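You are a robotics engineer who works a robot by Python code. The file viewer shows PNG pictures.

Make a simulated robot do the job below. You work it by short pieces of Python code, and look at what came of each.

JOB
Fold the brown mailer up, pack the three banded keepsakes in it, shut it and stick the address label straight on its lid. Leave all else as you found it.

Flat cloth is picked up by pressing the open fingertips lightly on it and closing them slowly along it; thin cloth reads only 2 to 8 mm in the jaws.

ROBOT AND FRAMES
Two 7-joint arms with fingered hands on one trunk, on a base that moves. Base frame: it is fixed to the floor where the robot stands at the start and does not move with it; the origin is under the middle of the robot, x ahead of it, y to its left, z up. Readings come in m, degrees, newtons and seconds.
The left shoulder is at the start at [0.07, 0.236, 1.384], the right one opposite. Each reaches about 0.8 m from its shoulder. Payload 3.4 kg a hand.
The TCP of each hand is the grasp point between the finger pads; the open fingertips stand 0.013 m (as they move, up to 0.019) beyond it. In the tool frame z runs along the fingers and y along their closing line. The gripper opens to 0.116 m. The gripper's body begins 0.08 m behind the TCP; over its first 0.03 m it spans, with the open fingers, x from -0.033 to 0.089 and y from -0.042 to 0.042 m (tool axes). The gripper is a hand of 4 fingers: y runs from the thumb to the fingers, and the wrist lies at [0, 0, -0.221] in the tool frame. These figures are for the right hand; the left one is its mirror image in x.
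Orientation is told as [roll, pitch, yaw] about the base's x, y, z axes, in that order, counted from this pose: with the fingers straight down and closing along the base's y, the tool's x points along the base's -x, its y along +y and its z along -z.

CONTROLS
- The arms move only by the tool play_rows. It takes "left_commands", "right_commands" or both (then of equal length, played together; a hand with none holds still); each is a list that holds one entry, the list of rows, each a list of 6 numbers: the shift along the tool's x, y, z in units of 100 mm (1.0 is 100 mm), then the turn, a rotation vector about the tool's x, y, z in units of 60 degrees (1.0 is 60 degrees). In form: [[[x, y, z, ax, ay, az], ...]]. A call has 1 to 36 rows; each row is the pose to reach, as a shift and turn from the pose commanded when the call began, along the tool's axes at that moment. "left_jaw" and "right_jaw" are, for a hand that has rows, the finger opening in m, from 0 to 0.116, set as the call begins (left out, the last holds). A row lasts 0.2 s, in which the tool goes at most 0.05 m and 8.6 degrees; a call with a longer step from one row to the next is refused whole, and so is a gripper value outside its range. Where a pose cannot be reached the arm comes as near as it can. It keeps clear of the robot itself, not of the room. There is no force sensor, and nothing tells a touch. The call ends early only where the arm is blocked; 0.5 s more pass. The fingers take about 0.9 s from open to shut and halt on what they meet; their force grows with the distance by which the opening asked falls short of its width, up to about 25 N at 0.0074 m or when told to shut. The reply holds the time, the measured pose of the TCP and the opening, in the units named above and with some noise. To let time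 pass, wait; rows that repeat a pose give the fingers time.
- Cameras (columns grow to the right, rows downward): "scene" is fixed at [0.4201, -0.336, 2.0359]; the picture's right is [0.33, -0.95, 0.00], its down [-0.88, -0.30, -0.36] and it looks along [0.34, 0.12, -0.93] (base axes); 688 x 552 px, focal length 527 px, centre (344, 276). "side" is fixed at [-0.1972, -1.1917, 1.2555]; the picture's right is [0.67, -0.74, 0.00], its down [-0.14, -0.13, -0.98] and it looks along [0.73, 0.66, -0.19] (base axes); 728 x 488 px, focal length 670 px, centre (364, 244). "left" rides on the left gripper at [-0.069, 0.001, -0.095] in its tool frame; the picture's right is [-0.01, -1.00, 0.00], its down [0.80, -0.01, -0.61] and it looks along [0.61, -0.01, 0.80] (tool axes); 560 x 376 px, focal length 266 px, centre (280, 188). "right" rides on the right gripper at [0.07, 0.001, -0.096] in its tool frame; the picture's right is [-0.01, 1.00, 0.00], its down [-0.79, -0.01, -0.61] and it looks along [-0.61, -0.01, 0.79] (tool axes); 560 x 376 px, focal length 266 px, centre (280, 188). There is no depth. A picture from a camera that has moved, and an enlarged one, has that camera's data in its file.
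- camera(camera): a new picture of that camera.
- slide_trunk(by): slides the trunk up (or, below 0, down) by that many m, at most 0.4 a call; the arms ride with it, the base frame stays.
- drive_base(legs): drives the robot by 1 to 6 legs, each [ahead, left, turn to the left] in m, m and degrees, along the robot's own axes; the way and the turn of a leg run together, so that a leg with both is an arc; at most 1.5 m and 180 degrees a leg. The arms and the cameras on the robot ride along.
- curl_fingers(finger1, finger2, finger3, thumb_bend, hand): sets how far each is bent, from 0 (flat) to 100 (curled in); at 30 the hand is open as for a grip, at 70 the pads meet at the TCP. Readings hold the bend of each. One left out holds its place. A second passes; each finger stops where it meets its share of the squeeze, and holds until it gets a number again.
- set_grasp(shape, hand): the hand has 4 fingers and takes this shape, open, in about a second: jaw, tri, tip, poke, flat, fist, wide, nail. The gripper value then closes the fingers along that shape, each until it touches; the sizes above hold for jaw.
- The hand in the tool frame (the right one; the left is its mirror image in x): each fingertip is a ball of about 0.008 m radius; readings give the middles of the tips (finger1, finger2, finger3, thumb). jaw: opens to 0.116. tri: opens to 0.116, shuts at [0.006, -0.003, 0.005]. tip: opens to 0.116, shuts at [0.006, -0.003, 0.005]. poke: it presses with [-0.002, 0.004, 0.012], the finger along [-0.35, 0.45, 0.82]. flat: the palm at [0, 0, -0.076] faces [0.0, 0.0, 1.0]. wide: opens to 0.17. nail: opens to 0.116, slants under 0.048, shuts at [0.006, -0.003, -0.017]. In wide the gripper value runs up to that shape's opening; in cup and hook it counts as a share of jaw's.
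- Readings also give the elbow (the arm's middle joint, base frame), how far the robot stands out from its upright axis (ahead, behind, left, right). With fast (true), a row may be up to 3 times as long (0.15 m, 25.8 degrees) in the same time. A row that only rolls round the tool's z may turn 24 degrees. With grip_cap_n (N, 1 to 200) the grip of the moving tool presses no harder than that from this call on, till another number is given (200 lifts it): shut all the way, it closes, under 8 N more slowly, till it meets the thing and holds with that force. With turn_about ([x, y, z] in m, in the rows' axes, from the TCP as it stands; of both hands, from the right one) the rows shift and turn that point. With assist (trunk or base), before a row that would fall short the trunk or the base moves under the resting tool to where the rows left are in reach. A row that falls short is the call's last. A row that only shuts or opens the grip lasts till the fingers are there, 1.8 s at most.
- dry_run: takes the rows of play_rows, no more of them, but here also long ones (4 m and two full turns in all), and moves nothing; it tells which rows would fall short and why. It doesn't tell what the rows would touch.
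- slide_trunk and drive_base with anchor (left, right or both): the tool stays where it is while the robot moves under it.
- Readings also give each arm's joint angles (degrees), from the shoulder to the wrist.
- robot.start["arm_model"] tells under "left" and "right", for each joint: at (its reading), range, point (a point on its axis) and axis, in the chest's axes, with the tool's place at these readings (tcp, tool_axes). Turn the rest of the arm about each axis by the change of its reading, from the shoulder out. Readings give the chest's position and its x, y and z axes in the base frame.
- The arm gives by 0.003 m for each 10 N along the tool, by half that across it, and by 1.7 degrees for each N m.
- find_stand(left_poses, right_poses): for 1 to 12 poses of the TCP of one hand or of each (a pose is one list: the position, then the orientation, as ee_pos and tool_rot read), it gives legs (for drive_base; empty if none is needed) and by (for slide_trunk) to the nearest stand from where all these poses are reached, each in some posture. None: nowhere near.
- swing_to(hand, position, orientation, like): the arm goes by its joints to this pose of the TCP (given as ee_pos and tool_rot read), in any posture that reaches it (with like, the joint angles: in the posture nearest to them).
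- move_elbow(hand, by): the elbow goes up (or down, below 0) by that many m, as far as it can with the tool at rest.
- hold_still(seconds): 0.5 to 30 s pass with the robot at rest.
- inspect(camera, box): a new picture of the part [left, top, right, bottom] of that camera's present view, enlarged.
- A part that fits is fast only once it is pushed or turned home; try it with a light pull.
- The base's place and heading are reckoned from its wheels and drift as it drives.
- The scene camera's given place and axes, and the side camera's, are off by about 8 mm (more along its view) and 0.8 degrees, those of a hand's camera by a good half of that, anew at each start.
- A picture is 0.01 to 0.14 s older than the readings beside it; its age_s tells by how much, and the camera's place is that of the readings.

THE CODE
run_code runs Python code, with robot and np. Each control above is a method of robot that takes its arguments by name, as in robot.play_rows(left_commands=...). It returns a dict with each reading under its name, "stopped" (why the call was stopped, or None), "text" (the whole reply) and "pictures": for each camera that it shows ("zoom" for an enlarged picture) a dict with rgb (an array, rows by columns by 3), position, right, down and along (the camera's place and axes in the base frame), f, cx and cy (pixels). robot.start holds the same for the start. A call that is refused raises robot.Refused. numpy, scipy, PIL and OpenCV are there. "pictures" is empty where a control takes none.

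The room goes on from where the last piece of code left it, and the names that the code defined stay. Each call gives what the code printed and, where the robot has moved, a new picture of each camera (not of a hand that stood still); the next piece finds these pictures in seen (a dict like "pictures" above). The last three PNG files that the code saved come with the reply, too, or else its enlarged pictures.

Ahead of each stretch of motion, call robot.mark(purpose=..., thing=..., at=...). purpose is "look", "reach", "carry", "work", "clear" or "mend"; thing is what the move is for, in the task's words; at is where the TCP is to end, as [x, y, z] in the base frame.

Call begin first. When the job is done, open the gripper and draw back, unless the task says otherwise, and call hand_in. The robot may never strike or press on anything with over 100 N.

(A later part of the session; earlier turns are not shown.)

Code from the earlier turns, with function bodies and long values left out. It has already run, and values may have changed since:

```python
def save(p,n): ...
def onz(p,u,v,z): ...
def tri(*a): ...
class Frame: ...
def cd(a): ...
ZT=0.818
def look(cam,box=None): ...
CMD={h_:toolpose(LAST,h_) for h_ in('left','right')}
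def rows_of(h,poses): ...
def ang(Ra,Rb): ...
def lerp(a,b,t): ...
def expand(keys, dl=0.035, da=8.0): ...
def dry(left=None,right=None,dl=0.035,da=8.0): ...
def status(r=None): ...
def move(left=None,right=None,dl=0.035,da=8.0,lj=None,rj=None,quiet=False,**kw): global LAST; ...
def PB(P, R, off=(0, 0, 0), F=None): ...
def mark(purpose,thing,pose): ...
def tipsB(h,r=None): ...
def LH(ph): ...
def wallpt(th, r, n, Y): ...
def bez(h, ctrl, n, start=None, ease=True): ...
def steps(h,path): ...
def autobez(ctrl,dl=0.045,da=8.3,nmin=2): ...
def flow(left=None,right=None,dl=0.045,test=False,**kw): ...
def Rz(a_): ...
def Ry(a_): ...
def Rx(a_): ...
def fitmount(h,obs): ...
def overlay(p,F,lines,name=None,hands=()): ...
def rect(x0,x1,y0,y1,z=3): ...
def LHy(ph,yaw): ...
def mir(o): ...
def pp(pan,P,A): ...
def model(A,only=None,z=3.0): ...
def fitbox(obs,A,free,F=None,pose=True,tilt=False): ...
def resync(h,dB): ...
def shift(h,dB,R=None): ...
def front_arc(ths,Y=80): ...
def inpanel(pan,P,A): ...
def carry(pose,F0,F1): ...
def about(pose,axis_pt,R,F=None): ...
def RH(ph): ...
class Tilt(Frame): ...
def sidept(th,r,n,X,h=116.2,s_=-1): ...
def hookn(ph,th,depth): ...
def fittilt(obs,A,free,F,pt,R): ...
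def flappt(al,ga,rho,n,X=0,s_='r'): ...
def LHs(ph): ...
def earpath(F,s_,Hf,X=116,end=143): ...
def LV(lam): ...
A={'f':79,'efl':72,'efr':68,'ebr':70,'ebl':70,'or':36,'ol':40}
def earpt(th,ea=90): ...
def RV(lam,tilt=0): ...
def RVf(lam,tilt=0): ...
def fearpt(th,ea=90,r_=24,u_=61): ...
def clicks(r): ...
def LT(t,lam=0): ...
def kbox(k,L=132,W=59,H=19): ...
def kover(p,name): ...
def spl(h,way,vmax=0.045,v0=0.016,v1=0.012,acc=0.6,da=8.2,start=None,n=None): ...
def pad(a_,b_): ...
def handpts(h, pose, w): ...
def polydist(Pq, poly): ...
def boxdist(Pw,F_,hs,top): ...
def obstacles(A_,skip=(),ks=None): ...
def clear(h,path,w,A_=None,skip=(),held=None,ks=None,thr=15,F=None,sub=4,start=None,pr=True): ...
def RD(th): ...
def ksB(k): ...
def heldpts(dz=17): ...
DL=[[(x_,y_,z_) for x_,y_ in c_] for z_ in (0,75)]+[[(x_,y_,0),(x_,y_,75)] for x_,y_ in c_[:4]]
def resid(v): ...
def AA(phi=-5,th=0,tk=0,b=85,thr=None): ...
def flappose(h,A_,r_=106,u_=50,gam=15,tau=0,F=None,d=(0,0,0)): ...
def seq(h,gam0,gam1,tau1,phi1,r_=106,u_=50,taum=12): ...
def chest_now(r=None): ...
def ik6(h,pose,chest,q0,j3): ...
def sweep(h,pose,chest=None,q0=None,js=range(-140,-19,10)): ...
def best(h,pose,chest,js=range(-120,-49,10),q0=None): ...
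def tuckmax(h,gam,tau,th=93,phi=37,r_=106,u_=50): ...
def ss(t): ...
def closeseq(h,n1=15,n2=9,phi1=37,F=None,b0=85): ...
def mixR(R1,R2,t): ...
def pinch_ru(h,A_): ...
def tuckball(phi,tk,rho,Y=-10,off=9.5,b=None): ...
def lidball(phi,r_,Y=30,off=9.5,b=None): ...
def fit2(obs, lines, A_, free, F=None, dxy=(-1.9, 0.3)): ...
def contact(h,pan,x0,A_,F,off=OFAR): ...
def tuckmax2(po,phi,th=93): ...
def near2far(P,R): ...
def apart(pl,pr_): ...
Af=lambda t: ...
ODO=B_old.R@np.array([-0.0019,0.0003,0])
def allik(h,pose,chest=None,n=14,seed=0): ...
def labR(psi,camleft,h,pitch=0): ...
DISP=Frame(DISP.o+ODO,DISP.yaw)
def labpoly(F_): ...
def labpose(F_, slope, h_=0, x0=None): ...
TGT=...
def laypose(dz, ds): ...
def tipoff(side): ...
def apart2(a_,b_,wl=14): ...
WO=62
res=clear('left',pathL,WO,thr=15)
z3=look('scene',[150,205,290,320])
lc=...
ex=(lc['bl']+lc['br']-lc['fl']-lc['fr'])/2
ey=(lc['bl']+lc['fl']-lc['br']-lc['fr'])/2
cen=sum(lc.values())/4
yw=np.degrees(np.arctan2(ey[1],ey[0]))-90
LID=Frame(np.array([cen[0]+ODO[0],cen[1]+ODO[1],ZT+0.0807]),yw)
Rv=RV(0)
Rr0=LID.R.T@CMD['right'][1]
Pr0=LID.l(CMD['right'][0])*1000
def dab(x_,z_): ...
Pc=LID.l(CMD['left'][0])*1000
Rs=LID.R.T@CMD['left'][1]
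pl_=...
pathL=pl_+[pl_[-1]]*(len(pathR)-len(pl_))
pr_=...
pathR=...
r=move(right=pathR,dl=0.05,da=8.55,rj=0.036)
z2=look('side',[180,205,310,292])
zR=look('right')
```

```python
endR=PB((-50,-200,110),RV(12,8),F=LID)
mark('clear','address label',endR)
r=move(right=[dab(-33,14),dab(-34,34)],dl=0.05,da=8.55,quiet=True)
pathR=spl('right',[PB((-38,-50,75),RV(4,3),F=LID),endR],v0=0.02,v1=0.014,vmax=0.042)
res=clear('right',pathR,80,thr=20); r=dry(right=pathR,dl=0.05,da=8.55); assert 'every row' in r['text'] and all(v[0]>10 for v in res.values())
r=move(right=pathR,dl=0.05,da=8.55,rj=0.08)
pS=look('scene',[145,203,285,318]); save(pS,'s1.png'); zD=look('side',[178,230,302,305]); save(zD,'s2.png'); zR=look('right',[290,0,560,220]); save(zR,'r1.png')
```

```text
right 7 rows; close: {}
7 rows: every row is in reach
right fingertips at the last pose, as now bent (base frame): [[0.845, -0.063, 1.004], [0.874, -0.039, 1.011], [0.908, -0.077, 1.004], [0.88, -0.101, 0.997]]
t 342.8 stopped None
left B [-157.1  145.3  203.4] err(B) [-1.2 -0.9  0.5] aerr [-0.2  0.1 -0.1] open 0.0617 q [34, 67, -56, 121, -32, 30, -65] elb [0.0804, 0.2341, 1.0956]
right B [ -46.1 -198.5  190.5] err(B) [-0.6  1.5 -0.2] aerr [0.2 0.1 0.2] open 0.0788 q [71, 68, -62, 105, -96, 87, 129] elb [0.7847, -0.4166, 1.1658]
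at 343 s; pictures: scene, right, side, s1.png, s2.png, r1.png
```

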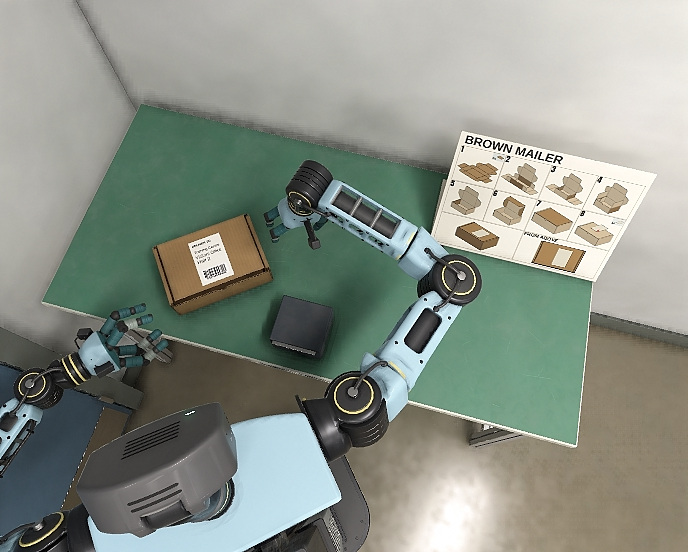

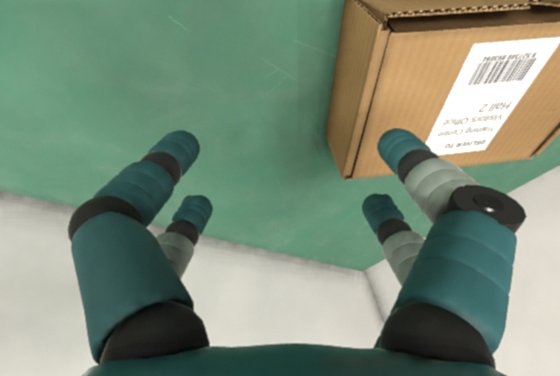

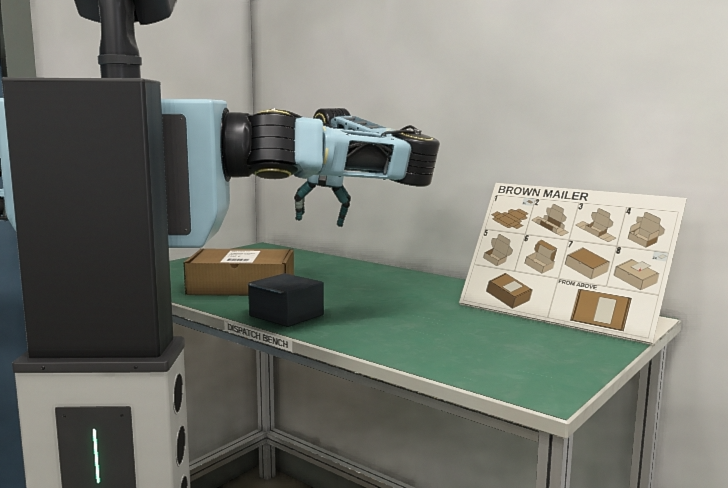

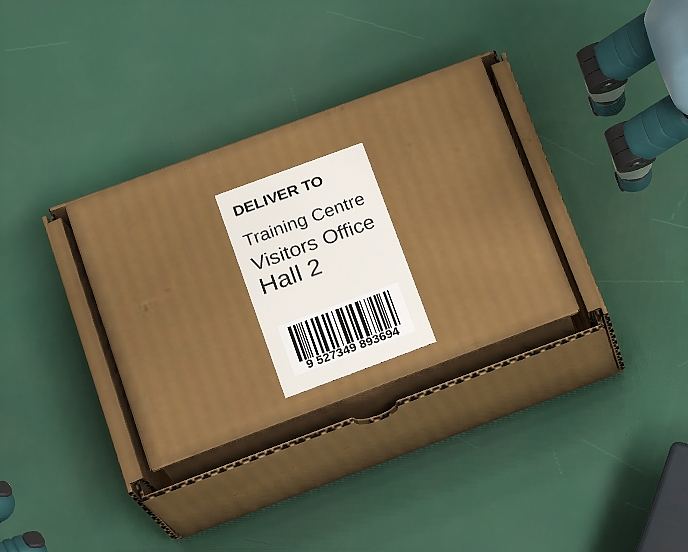

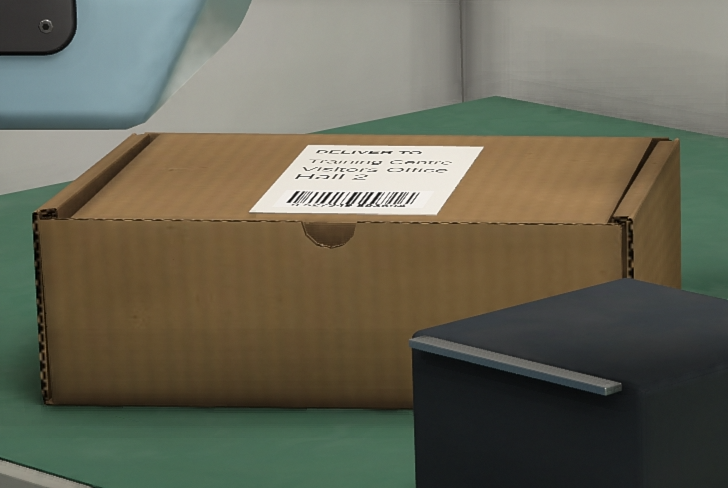

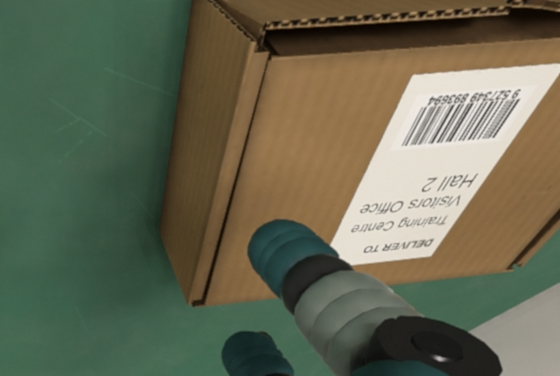

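```python
def rect(cs_):
    P_={}
    for k,(a_,b_) in cs_.items():
        X_,e_=tri((pS,*a_),(zD,*b_)) if b_ else (onz(pS,*a_,ZT+0.079),None); P_[k]=X_; print('  ',k,np.round(LID.l(X_+ODO)*1000,1),e_)
    ex=(P_['bl']+P_['br']-P_['fl']-P_['fr'])/2; ey=(P_['bl']+P_['fl']-P_['br']-P_['fr'])/2
    return sum(P_.values())/4,np.degrees(np.arctan2(ex[1],ex[0])),np.degrees(np.arctan2(ey[1],ey[0]))-90,np.linalg.norm(ex),np.linalg.norm(ey)
print('label'); L_=rect({'bl':((215,194),(306,145)),'br':((362,143),(485,147)),'fr':((437,343),(437,215)),'fl':((286,398),(249,212))}); print(L_)
print('lid'); D_=rect({'bl':((65,205),(158,134)),'br':((482,57),(655,139)),'fr':((579,313),None),'fl':((152,471),None)}); print(D_)
print('skew',(L_[1]+L_[2]-D_[1]-D_[2])/2,'offset',LID.R.T@(L_[0]-D_[0])*1000)
obs=[(pS,'f',(-155,116.2,1.5),(141,497)),(pS,'f',(-155,-116.2,1.5),(602,324)),(pS,'base',(-77.4,121,1),(177,539)),(pS,'base',(-77.4,-121,1),(624,368)),(pS,'lid',(303.5,108.3,0),(152,471)),(pS,'lid',(303.5,-108.3,0),(579,313)),(zD,'f',(-155,-116.2,1.5),(624,225)),(zD,'base',(-77.4,121,1),(44,404)),(zD,'lid',(154.8,-108.3,0),(655,139))]
G,A2=fit2(obs,[],A,['f','b','lid'])
z1=look('scene',[260,285,360,370]); overlay(z1,Frame(DISP.o-ODO,DISP.yaw),DL,'z1.png')
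save(look('scene'),'z2.png')
```

```text
label
   bl [52.9 38.8  0.4] [0.0003, 0.0003]
   br [ 52.3 -38.    0.3] [0.0006, 0.0006]
   fr [-63.  -38.3  -3.3] [0.0003, 0.0003]
   fl [-62.6  37.9  -2.9] [0.0002, 0.0002]
(array([0.7778, 0.1094, 0.8974]), np.float64(42.08797589634667), np.float64(41.469423702382386), np.float64(0.11546105938240898), np.float64(0.07652640048018465))
lid
   bl [ 75.6 109.   -0.2] [0.0003, 0.0003]
   br [  76.  -108.9   -0.4] [0.0005, 0.0005]
   fr [ -75.1 -107.    -1.7] None
   fl [-74.5 107.8  -1.7] None
(array([0.7819, 0.1132, 0.8977]), np.float64(41.67538403229238), np.float64(41.76729623490567), np.float64(0.15063874150211728), np.float64(0.21632611188642503))
skew 0.05735966576550666 offset [-5.5746 -0.1125 -0.3556]
shift [ 4.5 -0.5 -0. ] {'f': 84.7, 'b': 89.7, 'lid': 92.1} res [-0.1 -0.2  1.  -0.1 -1.6 -0.3  1.8 -0.2  0.1  0.2  1.3 -0.7 -1.  -0.5 -0.8  0.2 -0.8 -0.8]
at 343 s; pictures: z1.png, z2.png
```

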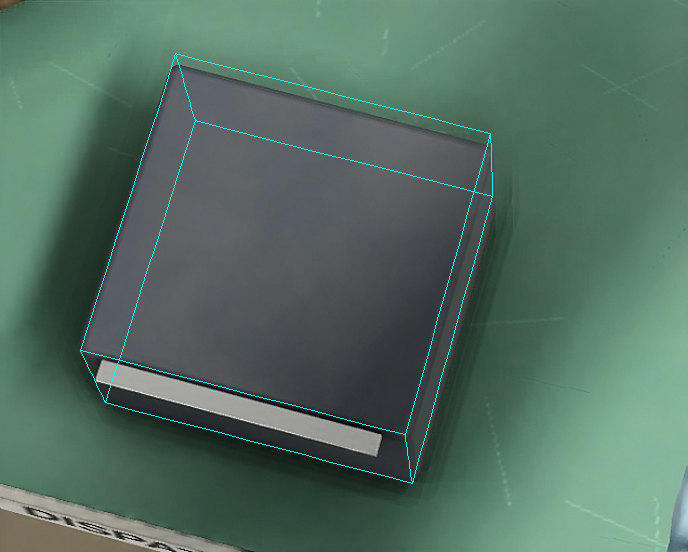

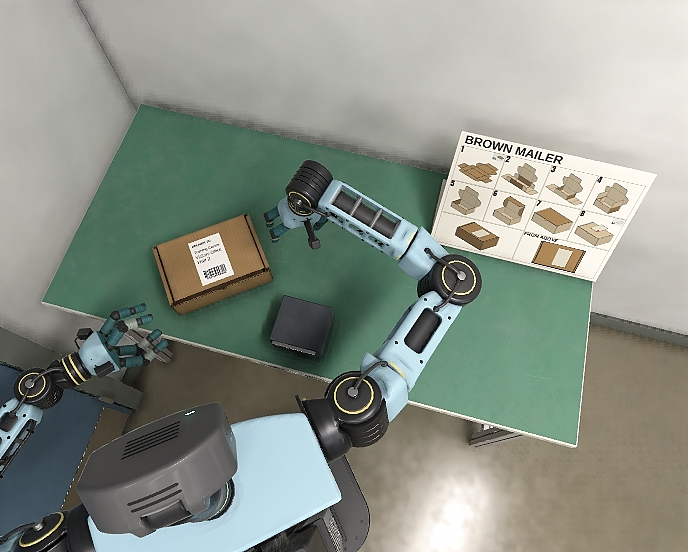

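Request:
hand_in()

```text
Handed in.
```

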